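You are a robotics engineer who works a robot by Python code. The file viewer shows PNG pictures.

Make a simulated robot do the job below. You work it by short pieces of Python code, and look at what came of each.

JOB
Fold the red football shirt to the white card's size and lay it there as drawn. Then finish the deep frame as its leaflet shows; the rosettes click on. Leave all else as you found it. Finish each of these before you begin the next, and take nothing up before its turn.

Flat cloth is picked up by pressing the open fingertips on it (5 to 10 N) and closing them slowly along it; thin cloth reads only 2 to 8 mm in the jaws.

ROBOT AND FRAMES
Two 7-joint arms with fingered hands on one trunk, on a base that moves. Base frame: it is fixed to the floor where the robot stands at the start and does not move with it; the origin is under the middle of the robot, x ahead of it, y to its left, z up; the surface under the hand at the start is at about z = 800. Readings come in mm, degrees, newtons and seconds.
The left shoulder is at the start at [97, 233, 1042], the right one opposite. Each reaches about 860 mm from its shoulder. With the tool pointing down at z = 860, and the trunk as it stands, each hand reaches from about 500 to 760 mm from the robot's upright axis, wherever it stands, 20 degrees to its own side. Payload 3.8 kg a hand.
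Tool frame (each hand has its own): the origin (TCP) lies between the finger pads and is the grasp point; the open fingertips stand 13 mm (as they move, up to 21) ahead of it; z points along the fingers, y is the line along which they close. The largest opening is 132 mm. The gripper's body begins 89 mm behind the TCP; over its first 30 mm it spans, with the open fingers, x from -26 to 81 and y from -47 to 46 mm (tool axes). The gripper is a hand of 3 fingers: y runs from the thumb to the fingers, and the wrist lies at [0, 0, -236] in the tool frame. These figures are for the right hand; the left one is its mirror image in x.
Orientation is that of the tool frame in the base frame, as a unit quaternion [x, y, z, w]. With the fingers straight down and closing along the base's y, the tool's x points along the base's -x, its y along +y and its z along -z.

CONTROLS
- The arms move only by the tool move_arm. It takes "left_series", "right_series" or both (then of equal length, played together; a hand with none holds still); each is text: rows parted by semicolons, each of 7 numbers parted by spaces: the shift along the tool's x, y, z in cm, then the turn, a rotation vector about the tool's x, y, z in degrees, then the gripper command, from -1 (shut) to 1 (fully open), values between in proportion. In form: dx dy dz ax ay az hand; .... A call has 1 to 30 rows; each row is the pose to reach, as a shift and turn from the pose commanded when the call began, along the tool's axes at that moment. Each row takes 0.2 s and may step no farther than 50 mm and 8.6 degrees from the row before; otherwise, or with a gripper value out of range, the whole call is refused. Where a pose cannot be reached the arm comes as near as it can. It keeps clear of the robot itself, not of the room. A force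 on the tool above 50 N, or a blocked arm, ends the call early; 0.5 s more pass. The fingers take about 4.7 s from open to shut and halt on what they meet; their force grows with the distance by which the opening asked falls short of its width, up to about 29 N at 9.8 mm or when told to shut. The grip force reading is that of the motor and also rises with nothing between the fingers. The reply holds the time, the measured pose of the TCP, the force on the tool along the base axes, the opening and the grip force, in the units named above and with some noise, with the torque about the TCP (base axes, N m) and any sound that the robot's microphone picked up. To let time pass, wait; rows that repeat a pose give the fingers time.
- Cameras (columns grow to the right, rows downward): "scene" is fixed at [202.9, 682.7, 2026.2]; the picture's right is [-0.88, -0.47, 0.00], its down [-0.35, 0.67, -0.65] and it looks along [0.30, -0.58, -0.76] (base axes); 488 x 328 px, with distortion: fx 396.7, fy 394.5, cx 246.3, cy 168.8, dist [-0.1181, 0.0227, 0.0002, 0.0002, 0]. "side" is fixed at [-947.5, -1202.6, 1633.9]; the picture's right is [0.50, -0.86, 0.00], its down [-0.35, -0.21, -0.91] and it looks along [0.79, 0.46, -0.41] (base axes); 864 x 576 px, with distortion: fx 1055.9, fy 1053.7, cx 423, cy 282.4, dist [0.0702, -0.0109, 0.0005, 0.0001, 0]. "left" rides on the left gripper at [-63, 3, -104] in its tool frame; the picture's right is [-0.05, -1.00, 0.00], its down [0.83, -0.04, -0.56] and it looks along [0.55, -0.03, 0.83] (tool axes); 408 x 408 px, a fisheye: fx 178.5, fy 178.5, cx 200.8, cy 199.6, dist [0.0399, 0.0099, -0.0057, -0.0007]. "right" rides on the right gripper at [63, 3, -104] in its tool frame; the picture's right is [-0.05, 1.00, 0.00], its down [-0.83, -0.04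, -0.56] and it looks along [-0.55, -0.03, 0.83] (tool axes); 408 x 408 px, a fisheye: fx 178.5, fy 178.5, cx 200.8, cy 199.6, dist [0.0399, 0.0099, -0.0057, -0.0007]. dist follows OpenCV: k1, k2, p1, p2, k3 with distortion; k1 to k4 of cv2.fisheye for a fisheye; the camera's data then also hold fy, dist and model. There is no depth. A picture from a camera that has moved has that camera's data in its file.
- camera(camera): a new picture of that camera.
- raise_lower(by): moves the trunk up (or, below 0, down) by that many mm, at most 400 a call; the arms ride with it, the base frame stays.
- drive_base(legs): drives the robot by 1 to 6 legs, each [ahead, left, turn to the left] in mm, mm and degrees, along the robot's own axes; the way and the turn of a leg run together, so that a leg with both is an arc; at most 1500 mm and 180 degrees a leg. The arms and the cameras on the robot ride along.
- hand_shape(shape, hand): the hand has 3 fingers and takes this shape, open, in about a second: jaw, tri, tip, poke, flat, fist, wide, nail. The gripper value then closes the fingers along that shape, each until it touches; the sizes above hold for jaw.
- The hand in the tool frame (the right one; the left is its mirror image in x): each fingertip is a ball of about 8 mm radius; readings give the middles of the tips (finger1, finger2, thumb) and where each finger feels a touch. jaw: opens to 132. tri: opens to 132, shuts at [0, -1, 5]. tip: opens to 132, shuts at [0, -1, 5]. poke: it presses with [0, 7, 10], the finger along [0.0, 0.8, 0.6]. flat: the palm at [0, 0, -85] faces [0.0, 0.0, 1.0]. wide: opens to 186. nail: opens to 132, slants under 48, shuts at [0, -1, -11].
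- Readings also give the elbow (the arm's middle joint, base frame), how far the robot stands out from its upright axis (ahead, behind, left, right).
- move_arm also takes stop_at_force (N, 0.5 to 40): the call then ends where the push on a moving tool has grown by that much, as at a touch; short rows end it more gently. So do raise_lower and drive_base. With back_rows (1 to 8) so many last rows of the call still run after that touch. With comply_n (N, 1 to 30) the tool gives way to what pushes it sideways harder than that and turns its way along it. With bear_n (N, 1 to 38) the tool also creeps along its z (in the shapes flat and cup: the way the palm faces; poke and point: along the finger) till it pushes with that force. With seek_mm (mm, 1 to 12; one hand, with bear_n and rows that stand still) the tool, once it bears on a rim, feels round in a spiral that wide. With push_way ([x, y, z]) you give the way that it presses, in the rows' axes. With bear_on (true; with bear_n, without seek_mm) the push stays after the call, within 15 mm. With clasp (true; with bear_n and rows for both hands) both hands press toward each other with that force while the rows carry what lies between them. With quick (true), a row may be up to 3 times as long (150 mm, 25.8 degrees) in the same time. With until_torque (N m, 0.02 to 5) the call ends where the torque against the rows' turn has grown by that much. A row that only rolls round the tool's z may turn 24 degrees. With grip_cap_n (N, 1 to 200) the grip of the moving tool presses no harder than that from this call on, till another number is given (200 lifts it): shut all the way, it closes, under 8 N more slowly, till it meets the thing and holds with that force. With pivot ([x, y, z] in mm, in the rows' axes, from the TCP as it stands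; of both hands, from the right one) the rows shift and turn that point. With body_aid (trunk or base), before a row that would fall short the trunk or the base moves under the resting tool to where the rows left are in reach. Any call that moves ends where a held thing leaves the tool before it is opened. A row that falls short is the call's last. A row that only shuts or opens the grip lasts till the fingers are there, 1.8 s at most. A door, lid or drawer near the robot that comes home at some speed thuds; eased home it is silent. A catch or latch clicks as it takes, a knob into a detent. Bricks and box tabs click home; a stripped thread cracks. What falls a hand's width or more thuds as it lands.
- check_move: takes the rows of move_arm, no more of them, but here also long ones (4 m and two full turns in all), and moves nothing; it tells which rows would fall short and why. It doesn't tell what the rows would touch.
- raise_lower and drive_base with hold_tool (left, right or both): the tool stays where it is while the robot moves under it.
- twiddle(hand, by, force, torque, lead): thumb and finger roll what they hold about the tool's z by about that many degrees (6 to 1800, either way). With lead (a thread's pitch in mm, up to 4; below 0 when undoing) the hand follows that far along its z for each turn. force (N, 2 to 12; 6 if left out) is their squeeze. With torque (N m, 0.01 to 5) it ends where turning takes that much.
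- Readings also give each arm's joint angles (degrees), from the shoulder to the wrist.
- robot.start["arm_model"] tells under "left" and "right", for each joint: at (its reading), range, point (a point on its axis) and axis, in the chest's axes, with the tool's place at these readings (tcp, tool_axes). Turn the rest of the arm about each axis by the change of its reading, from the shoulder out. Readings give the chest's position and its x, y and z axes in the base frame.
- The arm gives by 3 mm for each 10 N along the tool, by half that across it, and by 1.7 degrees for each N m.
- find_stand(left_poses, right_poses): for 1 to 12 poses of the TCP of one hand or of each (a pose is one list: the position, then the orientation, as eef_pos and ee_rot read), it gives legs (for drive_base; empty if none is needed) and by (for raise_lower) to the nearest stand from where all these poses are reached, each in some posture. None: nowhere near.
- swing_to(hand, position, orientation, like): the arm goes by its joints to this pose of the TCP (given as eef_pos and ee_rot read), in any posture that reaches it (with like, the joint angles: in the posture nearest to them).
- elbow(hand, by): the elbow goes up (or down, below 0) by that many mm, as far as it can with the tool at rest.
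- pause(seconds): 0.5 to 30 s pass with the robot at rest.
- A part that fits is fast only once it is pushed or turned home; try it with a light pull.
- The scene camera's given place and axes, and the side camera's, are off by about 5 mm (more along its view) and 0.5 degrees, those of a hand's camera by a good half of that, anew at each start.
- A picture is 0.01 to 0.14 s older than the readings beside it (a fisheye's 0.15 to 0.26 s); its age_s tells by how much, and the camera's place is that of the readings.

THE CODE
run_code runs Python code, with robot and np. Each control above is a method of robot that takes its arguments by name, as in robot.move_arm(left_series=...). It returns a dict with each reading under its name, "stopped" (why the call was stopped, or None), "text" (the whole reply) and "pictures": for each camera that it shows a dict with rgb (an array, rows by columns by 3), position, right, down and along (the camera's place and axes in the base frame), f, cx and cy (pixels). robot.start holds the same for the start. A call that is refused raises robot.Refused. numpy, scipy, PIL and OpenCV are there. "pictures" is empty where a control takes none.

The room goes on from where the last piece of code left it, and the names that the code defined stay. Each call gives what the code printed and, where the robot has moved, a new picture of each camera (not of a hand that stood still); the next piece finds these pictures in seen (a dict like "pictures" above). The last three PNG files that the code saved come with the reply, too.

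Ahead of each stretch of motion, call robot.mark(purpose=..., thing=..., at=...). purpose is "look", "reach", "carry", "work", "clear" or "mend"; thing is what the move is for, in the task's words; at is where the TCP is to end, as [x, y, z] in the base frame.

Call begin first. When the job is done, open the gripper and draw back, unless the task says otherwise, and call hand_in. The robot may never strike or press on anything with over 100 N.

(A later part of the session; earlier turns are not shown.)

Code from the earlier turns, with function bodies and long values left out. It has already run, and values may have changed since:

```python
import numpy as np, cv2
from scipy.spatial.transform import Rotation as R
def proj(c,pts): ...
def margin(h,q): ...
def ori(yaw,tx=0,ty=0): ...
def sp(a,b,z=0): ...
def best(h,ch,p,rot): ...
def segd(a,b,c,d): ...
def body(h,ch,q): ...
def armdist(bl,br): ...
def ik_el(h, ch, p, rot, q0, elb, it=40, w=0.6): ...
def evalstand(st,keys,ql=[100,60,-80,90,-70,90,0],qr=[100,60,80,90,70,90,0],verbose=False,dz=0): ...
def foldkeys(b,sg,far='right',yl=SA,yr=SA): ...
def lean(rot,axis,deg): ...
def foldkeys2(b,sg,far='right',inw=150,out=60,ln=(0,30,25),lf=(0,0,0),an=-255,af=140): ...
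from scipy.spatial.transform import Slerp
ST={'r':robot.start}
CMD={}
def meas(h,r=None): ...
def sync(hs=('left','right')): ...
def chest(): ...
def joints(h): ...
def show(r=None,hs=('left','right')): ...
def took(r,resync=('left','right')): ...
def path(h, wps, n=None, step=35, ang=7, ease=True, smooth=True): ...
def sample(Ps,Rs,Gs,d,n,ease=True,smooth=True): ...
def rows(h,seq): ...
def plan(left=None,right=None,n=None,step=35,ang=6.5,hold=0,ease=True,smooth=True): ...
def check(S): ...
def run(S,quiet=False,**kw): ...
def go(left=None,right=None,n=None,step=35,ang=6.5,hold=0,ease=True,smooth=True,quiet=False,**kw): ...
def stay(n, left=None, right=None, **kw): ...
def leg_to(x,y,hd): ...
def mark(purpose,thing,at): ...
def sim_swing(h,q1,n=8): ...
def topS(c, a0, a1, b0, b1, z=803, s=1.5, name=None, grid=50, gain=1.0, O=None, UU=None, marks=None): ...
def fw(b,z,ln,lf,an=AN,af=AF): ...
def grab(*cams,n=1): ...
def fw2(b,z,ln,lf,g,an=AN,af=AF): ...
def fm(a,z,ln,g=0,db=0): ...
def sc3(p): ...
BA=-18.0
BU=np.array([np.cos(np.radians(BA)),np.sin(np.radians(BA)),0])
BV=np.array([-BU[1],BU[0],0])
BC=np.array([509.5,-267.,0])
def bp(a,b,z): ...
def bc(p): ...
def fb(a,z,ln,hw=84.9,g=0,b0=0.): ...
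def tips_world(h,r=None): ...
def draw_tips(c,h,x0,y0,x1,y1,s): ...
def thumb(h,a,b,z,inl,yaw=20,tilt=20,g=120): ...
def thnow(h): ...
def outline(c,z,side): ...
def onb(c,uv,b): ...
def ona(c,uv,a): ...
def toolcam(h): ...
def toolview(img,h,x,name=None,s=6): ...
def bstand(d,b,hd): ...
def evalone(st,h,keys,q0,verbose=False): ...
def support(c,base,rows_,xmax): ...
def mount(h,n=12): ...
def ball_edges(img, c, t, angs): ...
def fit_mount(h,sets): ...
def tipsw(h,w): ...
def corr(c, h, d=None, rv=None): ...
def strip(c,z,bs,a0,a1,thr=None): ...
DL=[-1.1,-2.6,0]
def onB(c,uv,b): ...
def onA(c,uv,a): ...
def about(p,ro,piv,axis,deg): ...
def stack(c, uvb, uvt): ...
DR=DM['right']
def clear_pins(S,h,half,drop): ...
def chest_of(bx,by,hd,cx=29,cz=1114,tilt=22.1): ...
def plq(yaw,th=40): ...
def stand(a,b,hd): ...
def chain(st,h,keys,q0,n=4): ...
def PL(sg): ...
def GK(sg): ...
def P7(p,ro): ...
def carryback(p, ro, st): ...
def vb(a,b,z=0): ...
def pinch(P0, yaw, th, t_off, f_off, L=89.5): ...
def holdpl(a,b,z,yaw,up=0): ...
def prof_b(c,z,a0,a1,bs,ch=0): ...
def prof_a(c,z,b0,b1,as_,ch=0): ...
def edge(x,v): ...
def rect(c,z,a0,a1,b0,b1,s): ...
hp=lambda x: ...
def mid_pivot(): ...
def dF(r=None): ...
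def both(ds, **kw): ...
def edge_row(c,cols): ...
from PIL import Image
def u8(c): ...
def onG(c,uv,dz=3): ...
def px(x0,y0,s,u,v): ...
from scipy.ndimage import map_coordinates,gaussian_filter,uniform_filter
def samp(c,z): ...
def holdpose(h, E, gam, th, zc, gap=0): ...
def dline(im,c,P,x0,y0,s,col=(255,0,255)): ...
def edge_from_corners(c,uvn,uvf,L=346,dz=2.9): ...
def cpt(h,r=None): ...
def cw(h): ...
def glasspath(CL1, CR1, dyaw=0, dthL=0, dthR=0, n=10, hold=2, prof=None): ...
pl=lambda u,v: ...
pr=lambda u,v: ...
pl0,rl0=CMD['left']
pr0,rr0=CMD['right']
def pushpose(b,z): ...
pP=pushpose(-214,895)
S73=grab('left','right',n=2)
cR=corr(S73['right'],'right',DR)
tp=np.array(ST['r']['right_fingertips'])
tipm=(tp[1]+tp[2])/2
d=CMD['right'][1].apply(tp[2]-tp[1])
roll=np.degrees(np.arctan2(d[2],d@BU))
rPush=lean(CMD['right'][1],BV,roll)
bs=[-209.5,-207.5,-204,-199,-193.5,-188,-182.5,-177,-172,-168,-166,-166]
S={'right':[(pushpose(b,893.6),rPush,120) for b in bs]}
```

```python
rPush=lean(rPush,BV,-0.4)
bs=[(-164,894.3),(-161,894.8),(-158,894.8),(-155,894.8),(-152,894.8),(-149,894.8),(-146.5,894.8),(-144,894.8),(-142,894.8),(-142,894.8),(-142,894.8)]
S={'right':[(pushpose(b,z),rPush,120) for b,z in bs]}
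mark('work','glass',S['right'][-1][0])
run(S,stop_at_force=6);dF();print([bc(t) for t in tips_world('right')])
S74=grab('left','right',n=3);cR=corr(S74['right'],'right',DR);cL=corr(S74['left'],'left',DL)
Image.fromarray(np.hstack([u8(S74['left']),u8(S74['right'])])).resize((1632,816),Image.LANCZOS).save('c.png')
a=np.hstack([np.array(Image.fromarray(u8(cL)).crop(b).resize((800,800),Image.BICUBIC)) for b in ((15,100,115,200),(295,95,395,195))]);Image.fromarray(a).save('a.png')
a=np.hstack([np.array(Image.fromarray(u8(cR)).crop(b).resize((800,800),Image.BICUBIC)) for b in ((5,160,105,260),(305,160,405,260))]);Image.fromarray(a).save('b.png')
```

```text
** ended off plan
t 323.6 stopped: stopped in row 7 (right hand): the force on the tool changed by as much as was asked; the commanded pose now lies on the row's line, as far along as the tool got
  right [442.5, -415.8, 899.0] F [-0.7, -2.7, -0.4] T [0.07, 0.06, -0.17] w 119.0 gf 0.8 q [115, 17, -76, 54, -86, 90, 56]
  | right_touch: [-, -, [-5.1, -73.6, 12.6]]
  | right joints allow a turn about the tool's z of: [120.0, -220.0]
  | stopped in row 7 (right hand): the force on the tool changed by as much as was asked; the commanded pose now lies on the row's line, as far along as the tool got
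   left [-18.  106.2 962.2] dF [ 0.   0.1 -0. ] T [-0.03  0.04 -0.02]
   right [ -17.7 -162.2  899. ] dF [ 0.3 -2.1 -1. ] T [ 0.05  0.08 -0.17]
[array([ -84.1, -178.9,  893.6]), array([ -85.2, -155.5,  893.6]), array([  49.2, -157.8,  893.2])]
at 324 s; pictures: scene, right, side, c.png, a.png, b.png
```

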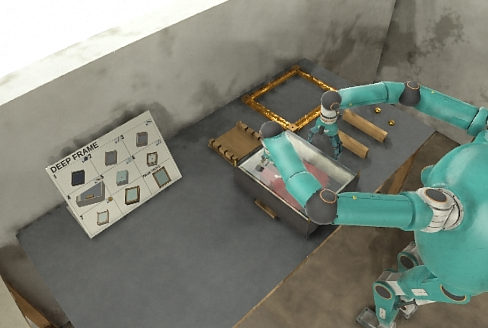

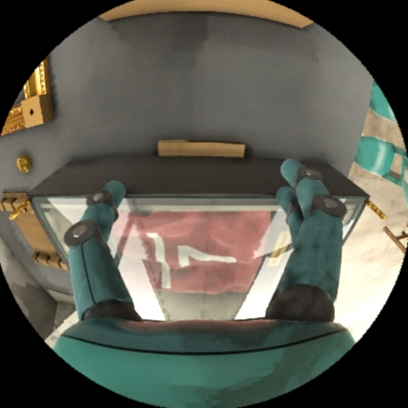

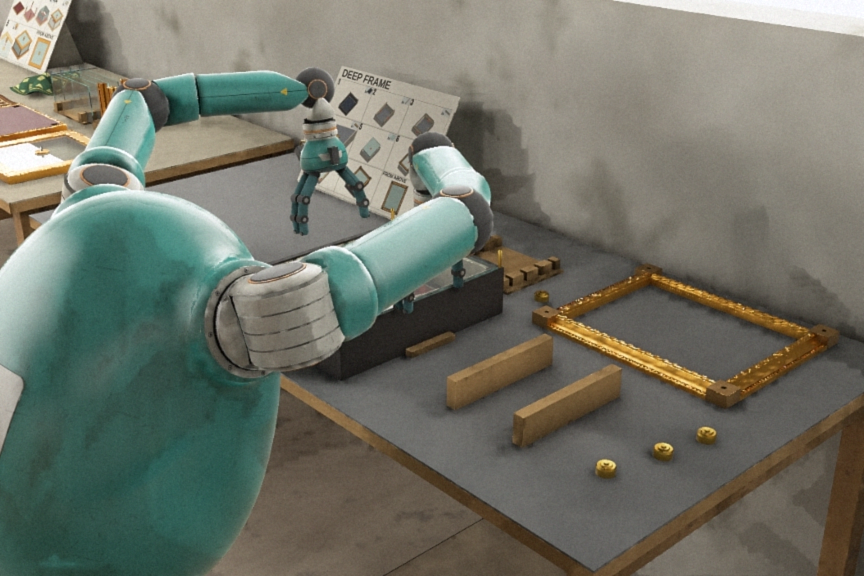

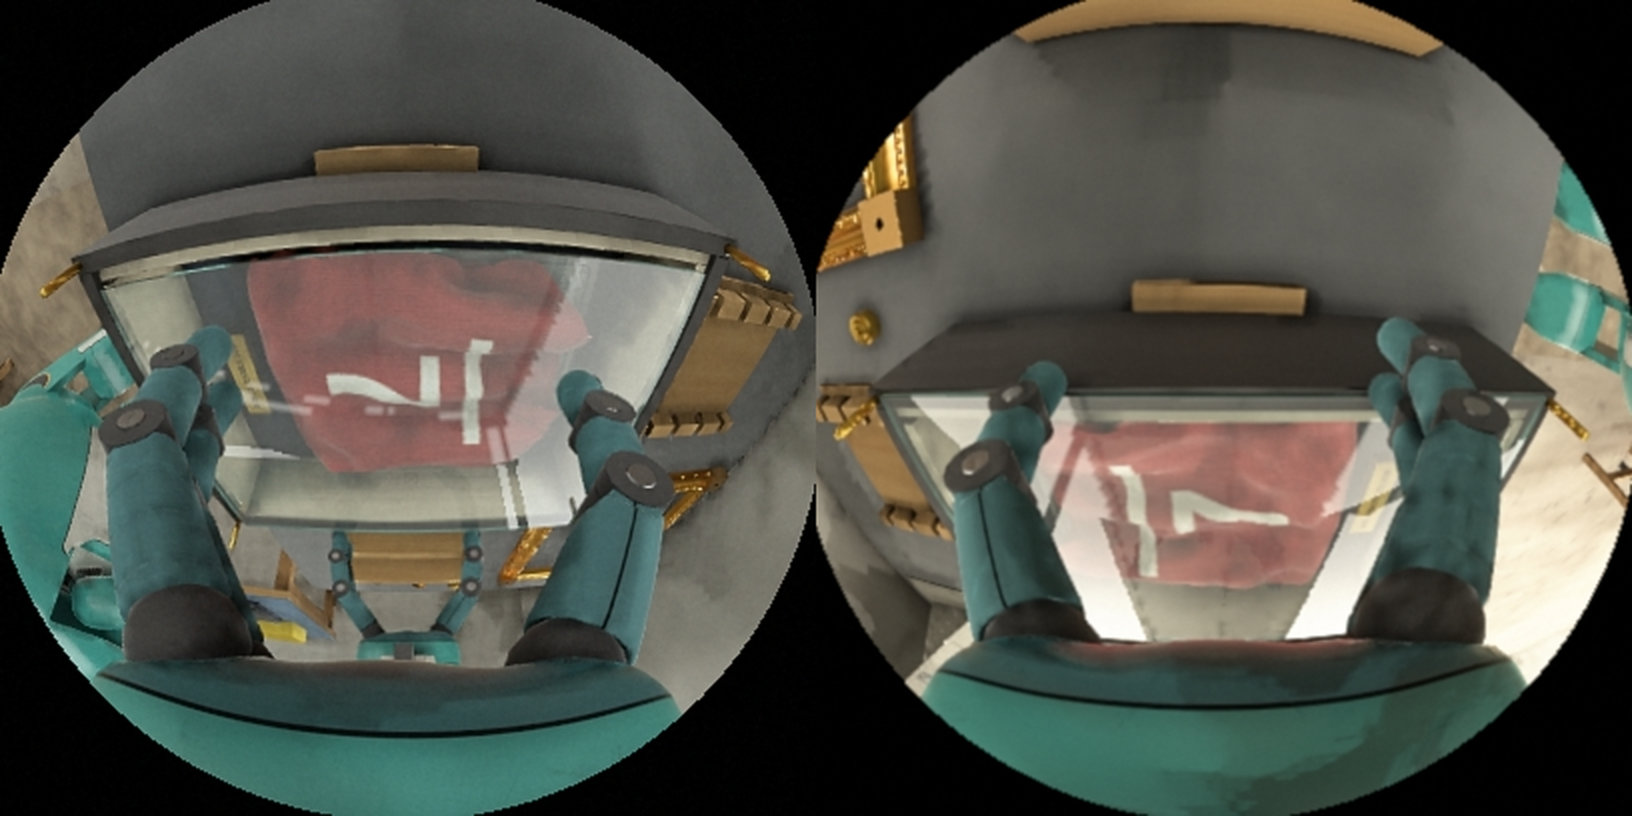

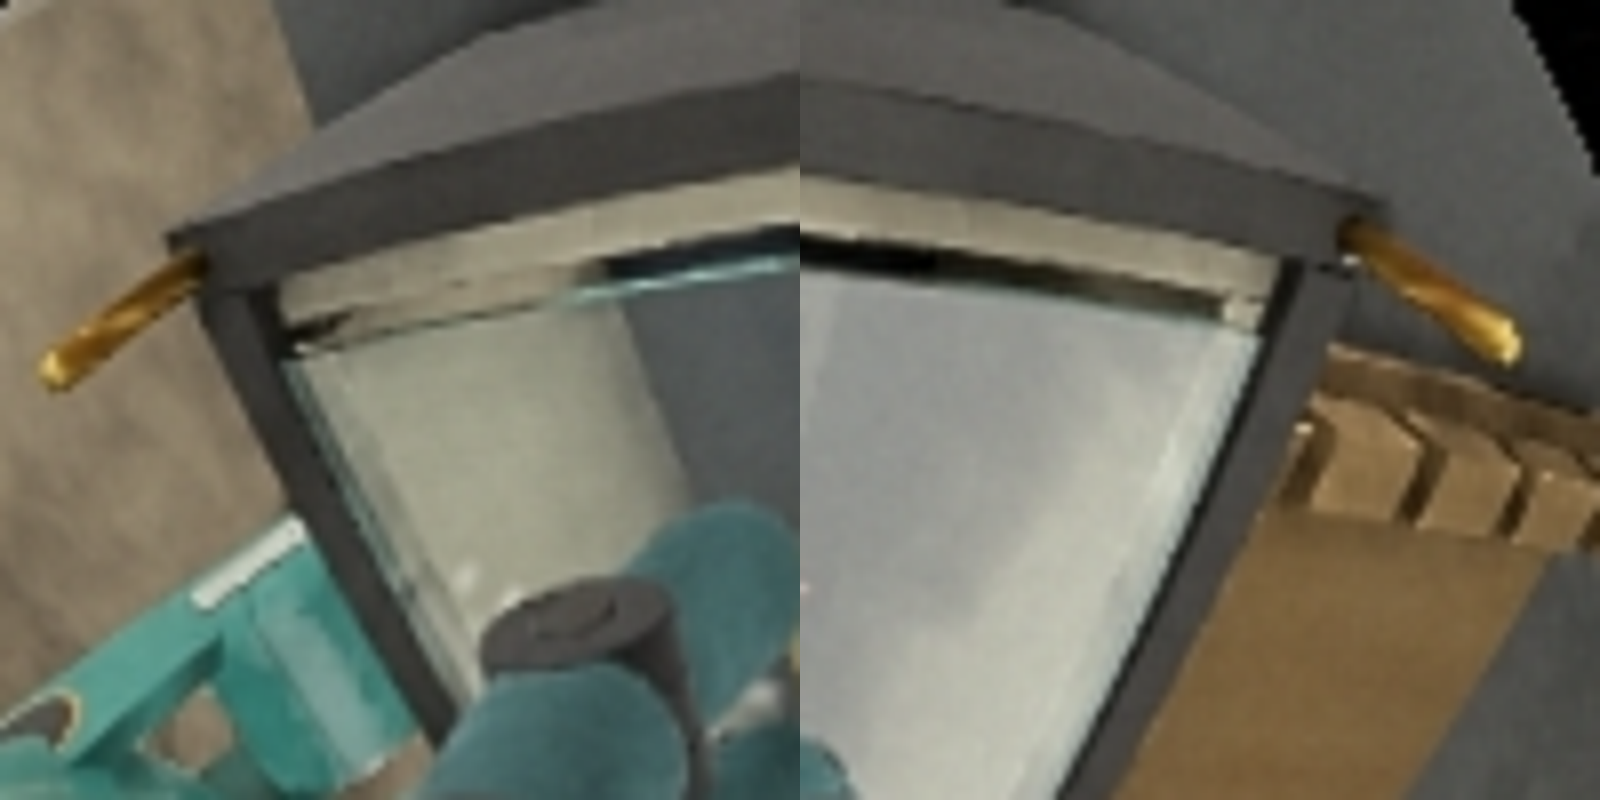

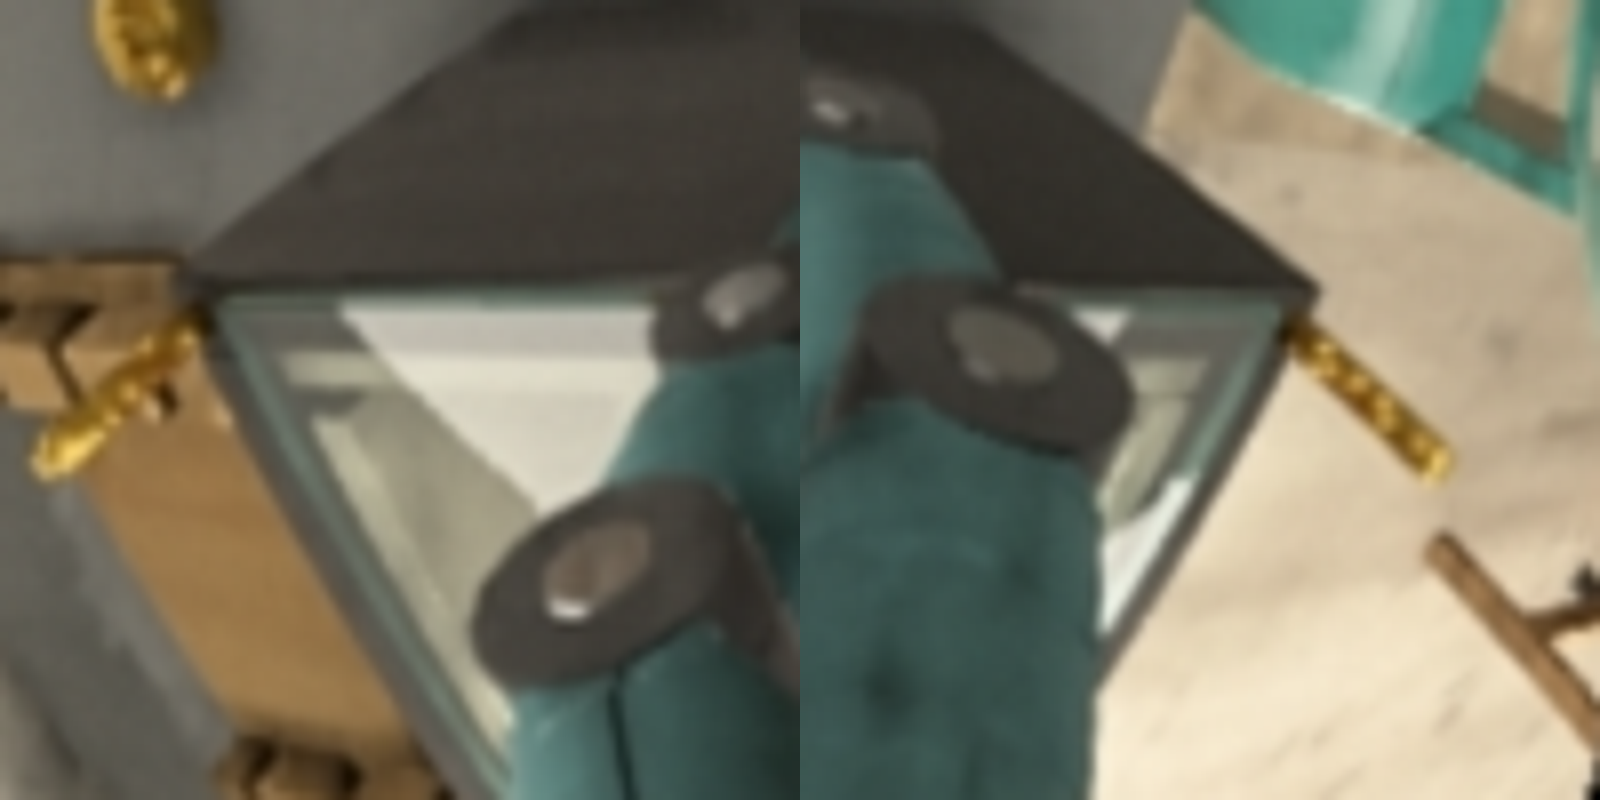

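```python
sync(('right',));p0,r0=CMD['right']
ds=[(-0.7,2.0),(0.5,2.6),(3,2.6),(5.5,2.6),(8,2.6),(10.5,2.6),(13,2.6),(14.5,2.6),(14.5,2.6),(14.5,2.6)]
S={'right':[(p0+vb(0,b,z),r0,120) for b,z in ds]}
mark('work','glass',S['right'][-1][0])
run(S,stop_at_force=6);dF();print([bc(t) for t in tips_world('right')])
def lookglass():
    global S75,cR,cL
    S75=grab('left','right',n=3);cR=corr(S75['right'],'right',DR);cL=corr(S75['left'],'left',DL)
    a=np.hstack([np.array(Image.fromarray(u8(cL)).crop(b).resize((800,800),Image.BICUBIC)) for b in ((15,100,115,200),(295,95,395,195))]);Image.fromarray(a).save('a.png')
    a=np.hstack([np.array(Image.fromarray(u8(cR)).crop(b).resize((800,800),Image.BICUBIC)) for b in ((5,150,105,250),(305,150,405,250))]);Image.fromarray(a).save('b.png')
lookglass()
```

```text
t 325.8 stopped: None
  right [446.9, -400.9, 902.1] F [-0.1, -0.8, 0.9] T [0.12, -0.01, 0.0] w 119.6 gf 0.0 q [116, 15, -76, 51, -86, 90, 55]
  | left_mean force: [0.34, 0.13, 0.0]
  | right_mean force: [-0.02, -0.86, 0.84]
  | right joints allow a turn about the tool's z of: [120.0, -220.0]
   left [-18.  106.2 962.1] dF [ 0.1  0.1 -0. ] T [-0.03  0.05 -0.02]
   right [ -18.2 -146.7  902.1] dF [ 0.3 -0.2  0.2] T [0.12 0.03 0.  ]
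[array([ -84.8, -163.4,  897.5]), array([ -87. , -139.6,  896.6]), array([  50.3, -141.4,  897.1])]
at 326 s; pictures: scene, right, side, a.png, b.png
```

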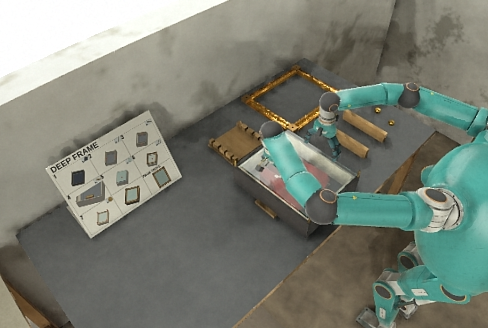

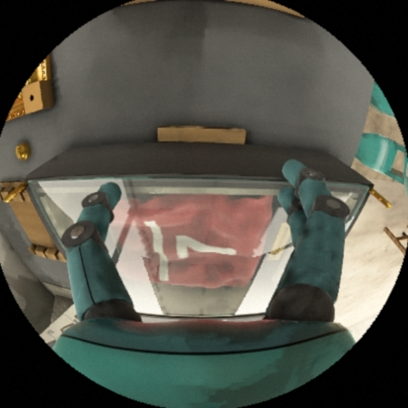

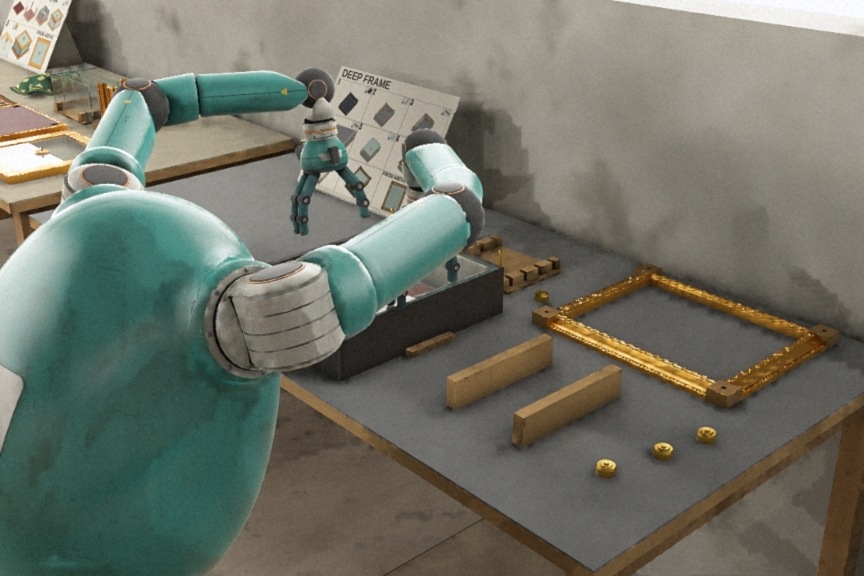

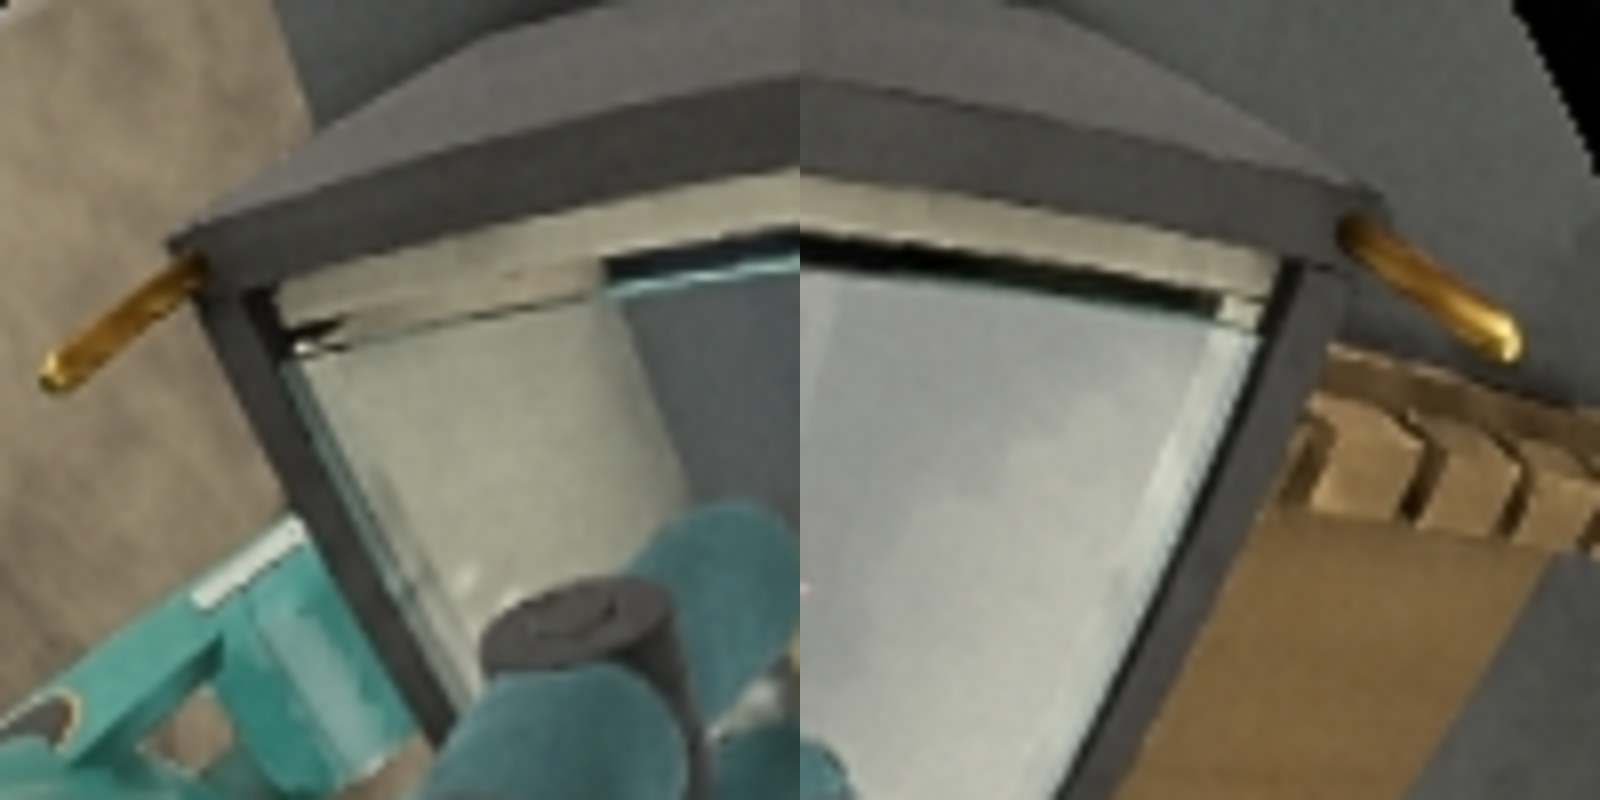

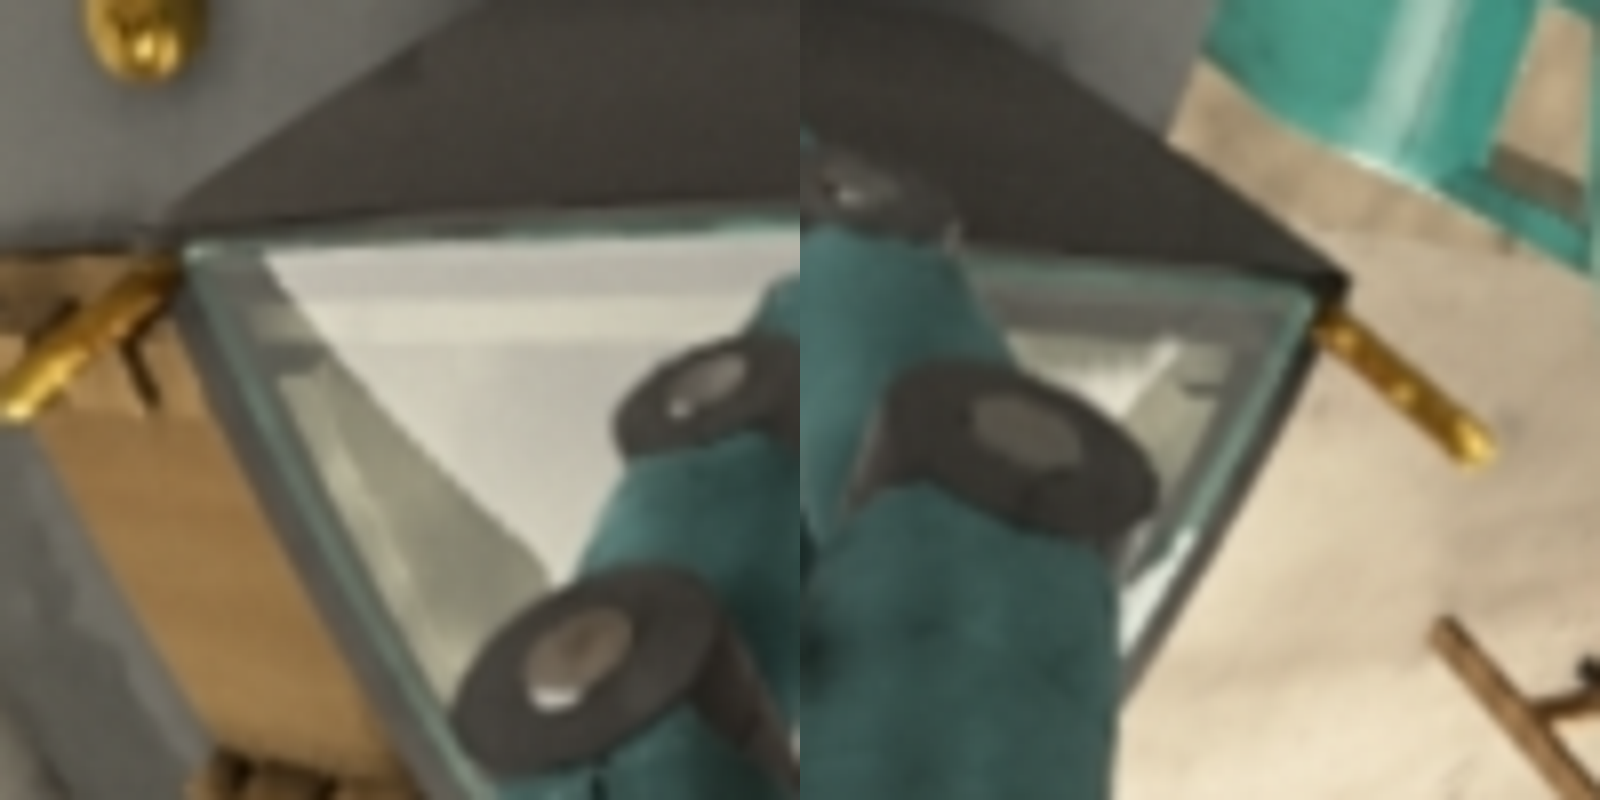

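```python
sync(('right',));p0,r0=CMD['right']
ds=[0,0,0,0.5,2,4,6,8,10,12,13.5,13.5,13.5]
S={'right':[(p0+vb(0,b,0),r0,120) for b in ds]}
mark('work','glass',S['right'][-1][0])
run(S,bear_n=6);dF();print([bc(t) for t in tips_world('right')])
lookglass()
```

```text
t 328.9 stopped: None
  right [451.3, -389.4, 901.1] F [0.0, -3.8, 6.8] T [0.14, 0.05, 0.08] w 120.6 gf 0.0 q [116, 12, -76, 47, -87, 90, 54]
  | left_mean force: [0.33, 0.07, -0.01]
  | right_mean force: [-0.08, -3.65, 6.2]
  | right_touch: [[6.7, 73.1, 13.5], [-9.1, 72.5, 12.5], [3.6, -73.8, 12.1]]
  | right joints allow a turn about the tool's z of: [120.0, -220.0]
   left [-18.3 106.  962.3] dF [ 0.1  0.  -0. ] T [-0.02  0.06 -0.02]
   right [ -17.5 -134.4  901.1] dF [ 1.1 -2.8  5.6] T [0.12 0.09 0.08]
[array([ -84. , -151.5,  894.7]), array([ -86.1, -128.1,  896.8]), array([  52.3, -129. ,  896.8])]
at 329 s; pictures: scene, right, side, a.png, b.png
```

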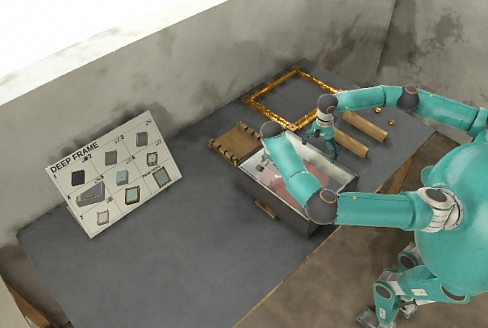

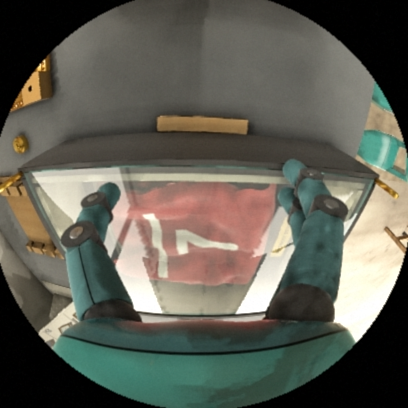

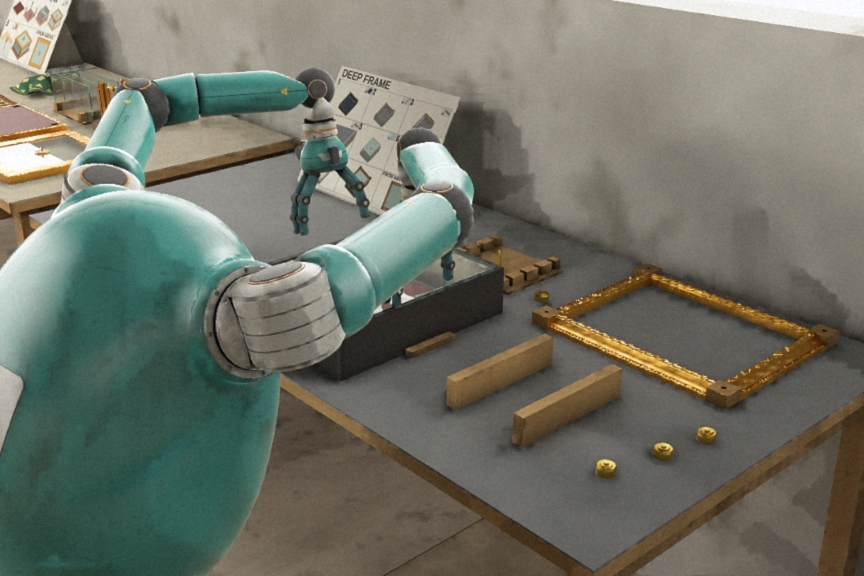

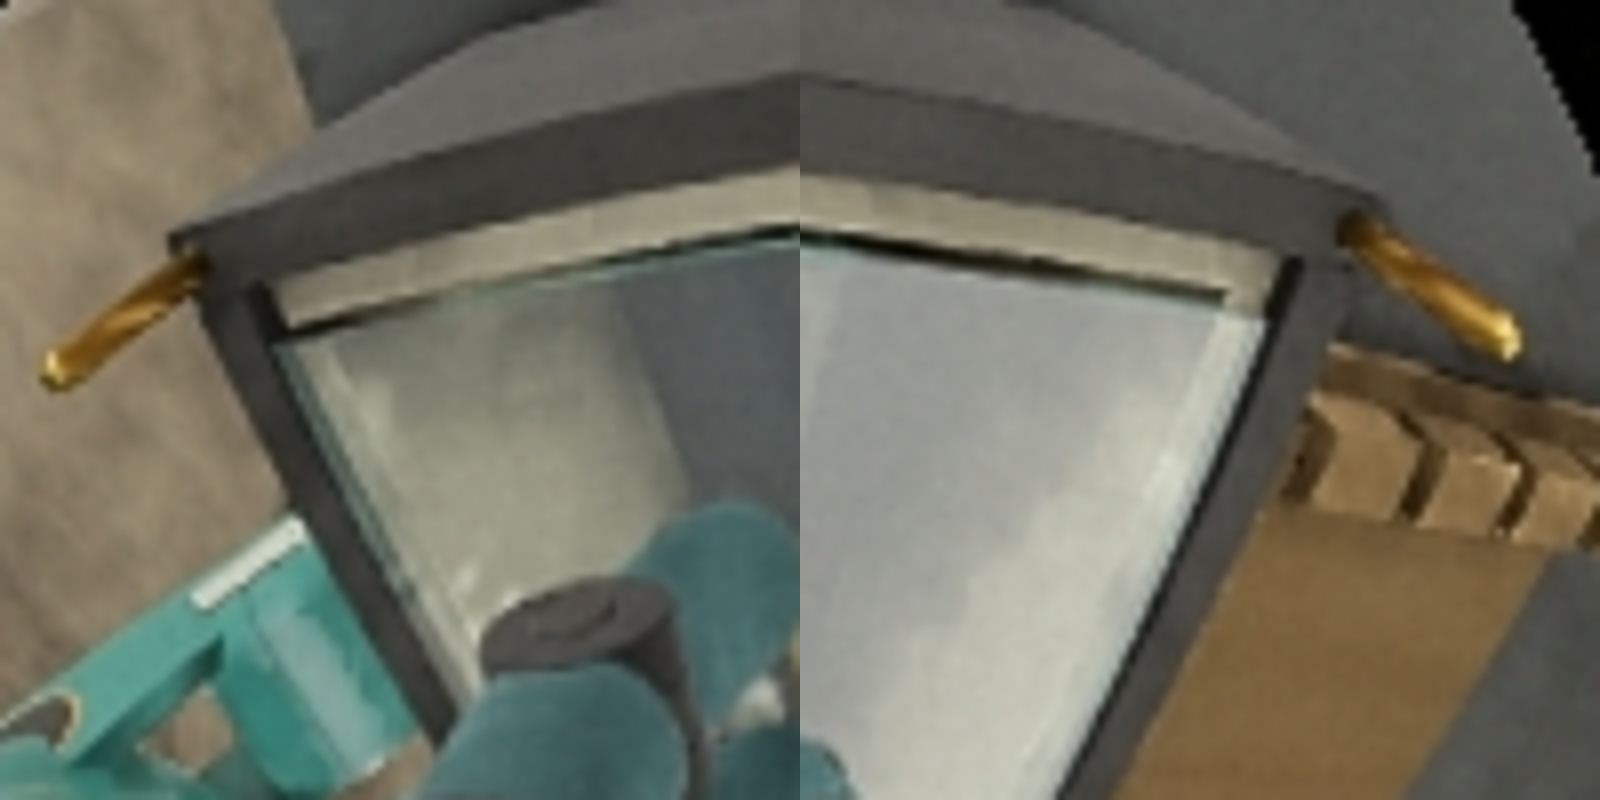

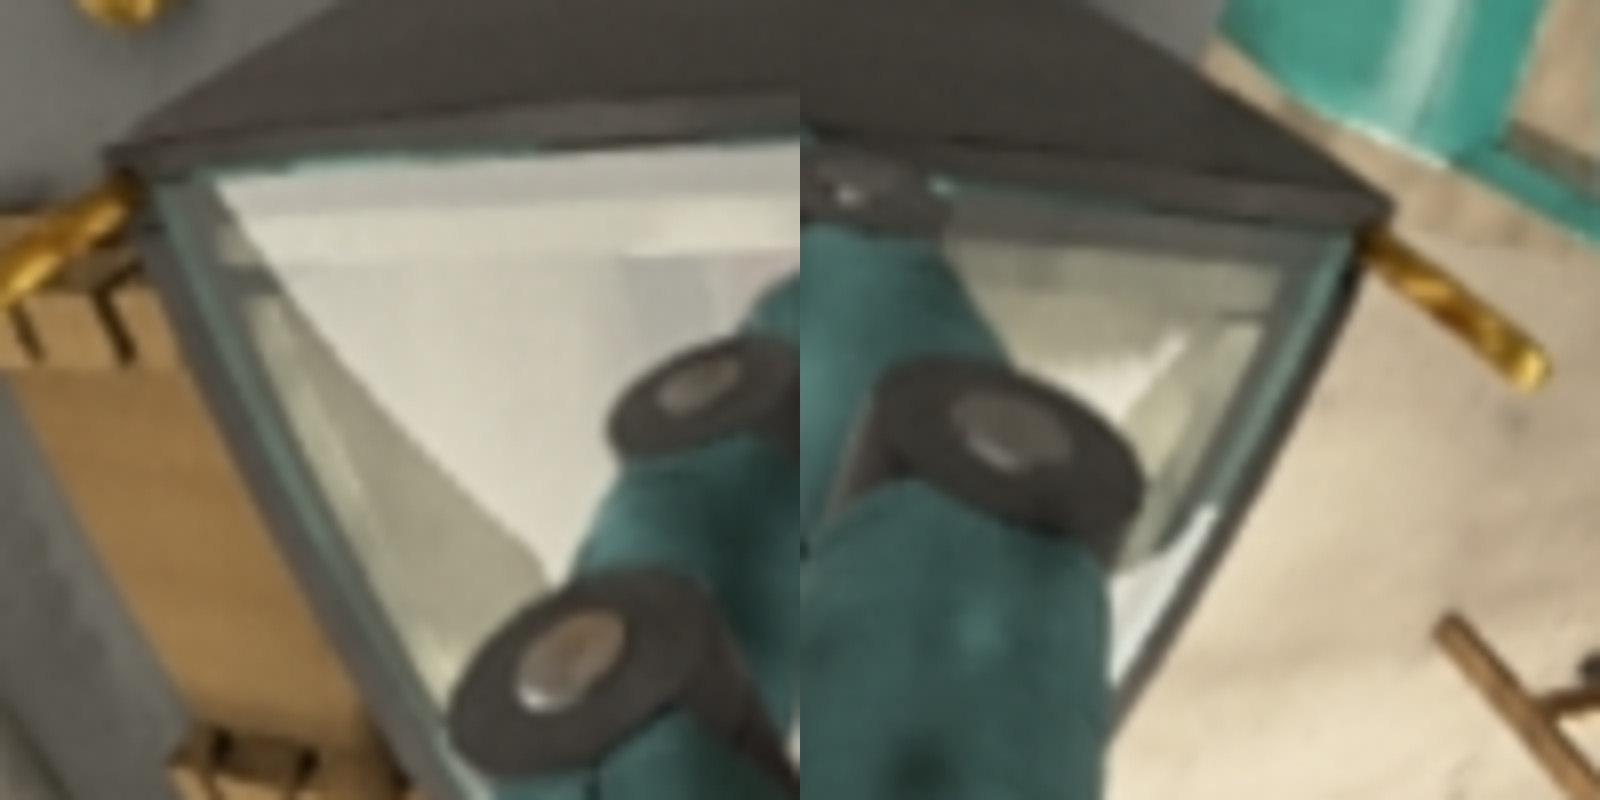

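```python
print(ST['r']['right_fingertips'])
def profb(c,a0,a1,b0,b1,z):
    bs=np.arange(b0,b1,0.25);As=np.arange(a0,a1,1.)
    P=np.array([bp(a,b,z) for b in bs for a in As]);uv=np.asarray(proj(c,P));im=np.asarray(c['rgb'],float)
    return bs,np.stack([map_coordinates(im[...,k],[uv[:,1],uv[:,0]],order=3).reshape(len(bs),len(As)).mean(1) for k in range(3)],1)
ims=[]
for S_ in (S74,S75):
    c=corr(S_['left'],'left',DL)
    ims.append(np.array(topS(c,-215,180,110,165,z=892,s=4,O=BC,UU=BU,grid=10,gain=1.2)))
for S_ in (S75,):
    c=corr(S_['right'],'right',DR)
    ims.append(np.array(topS(c,-215,180,-170,-115,z=886,s=4,O=BC,UU=BU,grid=10,gain=1.2)))
Image.fromarray(np.hstack(ims)).save('a.png')
for S_ in (S74,S75):
    c=corr(S_['left'],'left',DL)
    bs,p=profb(c,-60,20,120,146,891.5)
    print(' '.join('%.1f:%d/%d'%(b,v[0],v[1]) for b,v in zip(bs[::2],p[::2])))
```

```text
[[12.0, 67.6, 6.6], [-11.5, 67.9, 4.5], [-0.1, -70.1, 4.1]]
120.0:127/95 120.5:127/95 121.0:126/94 121.5:125/94 122.0:124/94 122.5:123/94 123.0:122/94 123.5:121/94 124.0:121/94 124.5:120/95 125.0:119/95 125.5:117/96 126.0:114/96 126.5:111/97 127.0:111/103 127.5:115/114 128.0:115/119 128.5:98/104 129.0:65/72 129.5:33/38 130.0:14/17 130.5:9/10 131.0:10/8 131.5:10/7 132.0:12/9 132.5:29/26 133.0:67/64 133.5:116/112 134.0:150/146 134.5:159/154 135.0:154/149 135.5:149/143 136.0:146/140 136.5:144/139 137.0:143/138 137.5:142/136 138.0:140/134 138.5:138/132 139.0:137/132 139.5:136/131 140.0:124/120 140.5:99/95 141.0:75/72 141.5:63/62 142.0:63/62 142.5:66/65 143.0:67/66 143.5:66/65 144.0:66/65 144.5:66/65 145.0:66/65 145.5:66/66
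120.0:131/98 120.5:130/97 121.0:129/97 121.5:128/97 122.0:127/97 122.5:126/97 123.0:125/97 123.5:124/97 124.0:122/97 124.5:121/97 125.0:120/97 125.5:118/98 126.0:116/98 126.5:113/98 127.0:109/97 127.5:105/96 128.0:101/95 128.5:96/93 129.0:91/91 129.5:88/91 130.0:88/93 130.5:83/89 131.0:65/70 131.5:37/42 132.0:19/22 132.5:27/28 133.0:66/65 133.5:115/113 134.0:148/144 134.5:158/154 135.0:156/151 135.5:151/146 136.0:148/143 136.5:147/141 137.0:146/141 137.5:145/140 138.0:143/138 138.5:142/136 139.0:142/137 139.5:139/135 140.0:126/122 140.5:101/98 141.0:76/74 141.5:65/63 142.0:66/64 142.5:69/67 143.0:69/68 143.5:68/67 144.0:68/67 144.5:68/67 145.0:68/67 145.5:68/67
at 329 s; pictures: a.png
```

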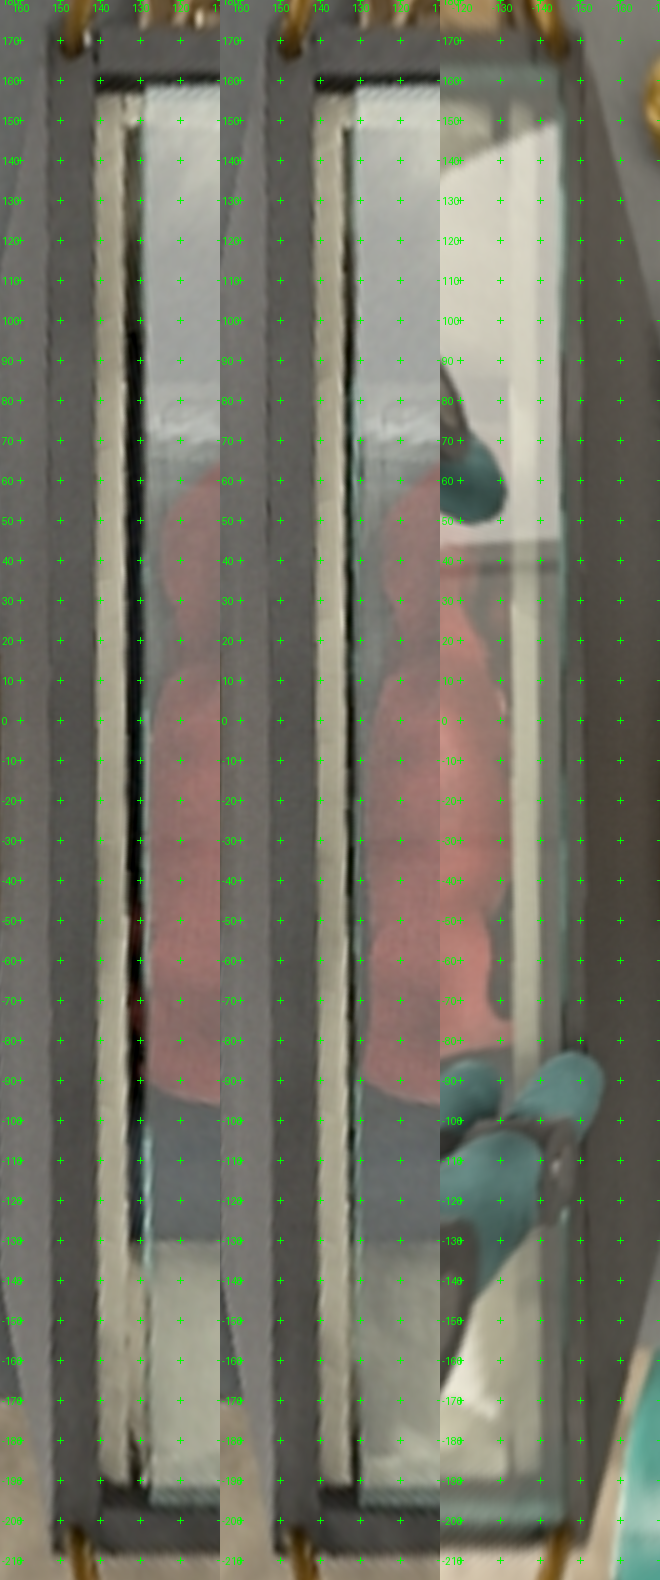

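```python
sync(('right',));p0,r0=CMD['right']
ds=[0.8,2,3.5,5,6.5,8,8.5,8.5,8.5]
S={'right':[(p0+vb(0,b,0),r0,120) for b in ds]}
mark('work','glass',S['right'][-1][0])
run(S,bear_n=5,stop_at_force=8);dF();print([bc(t) for t in tips_world('right')],ST['r']['right_fingertips'])
lookglass()
def glassviews(S_):
    ims=[np.array(topS(corr(S_['left'],'left',DL),-215,180,110,165,z=892,s=4,O=BC,UU=BU,grid=10,gain=1.2)),np.array(topS(corr(S_['right'],'right',DR),-215,180,-170,-115,z=886,s=4,O=BC,UU=BU,grid=10,gain=1.2))]
    Image.fromarray(np.hstack(ims)).save('c.png')
glassviews(S75)
```

```text
t 331.2 stopped: None
  right [454.5, -379.6, 898.9] F [-0.3, -0.5, 1.9] T [0.14, 0.02, 0.0] w 119.2 gf 0.0 q [117, 10, -76, 44, -87, 89, 53]
  | left_mean force: [0.4, 0.06, 0.04]
  | right_mean force: [-1.02, -2.48, 3.85]
  | right_touch: [[12.2, 70.1, 13.0], -, -]
  | right joints allow a turn about the tool's z of: [120.0, -220.0]
   left [-18.  106.5 961.7] dF [0.2 0.  0. ] T [-0.02  0.08 -0.03]
   right [ -17.5 -124.1  898.9] dF [-0.1 -2.   3.3] T [0.13 0.06 0.  ]
[array([ -83.9, -141.6,  894. ]), array([ -83.5, -117.1,  893. ]), array([  50.7, -118.6,  894.6])] [[12.5, 67.5, 4.9], [-11.9, 65.3, 6.0], [-0.3, -68.4, 4.3]]
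at 331 s; pictures: scene, right, side, a.png, b.png, c.png
```

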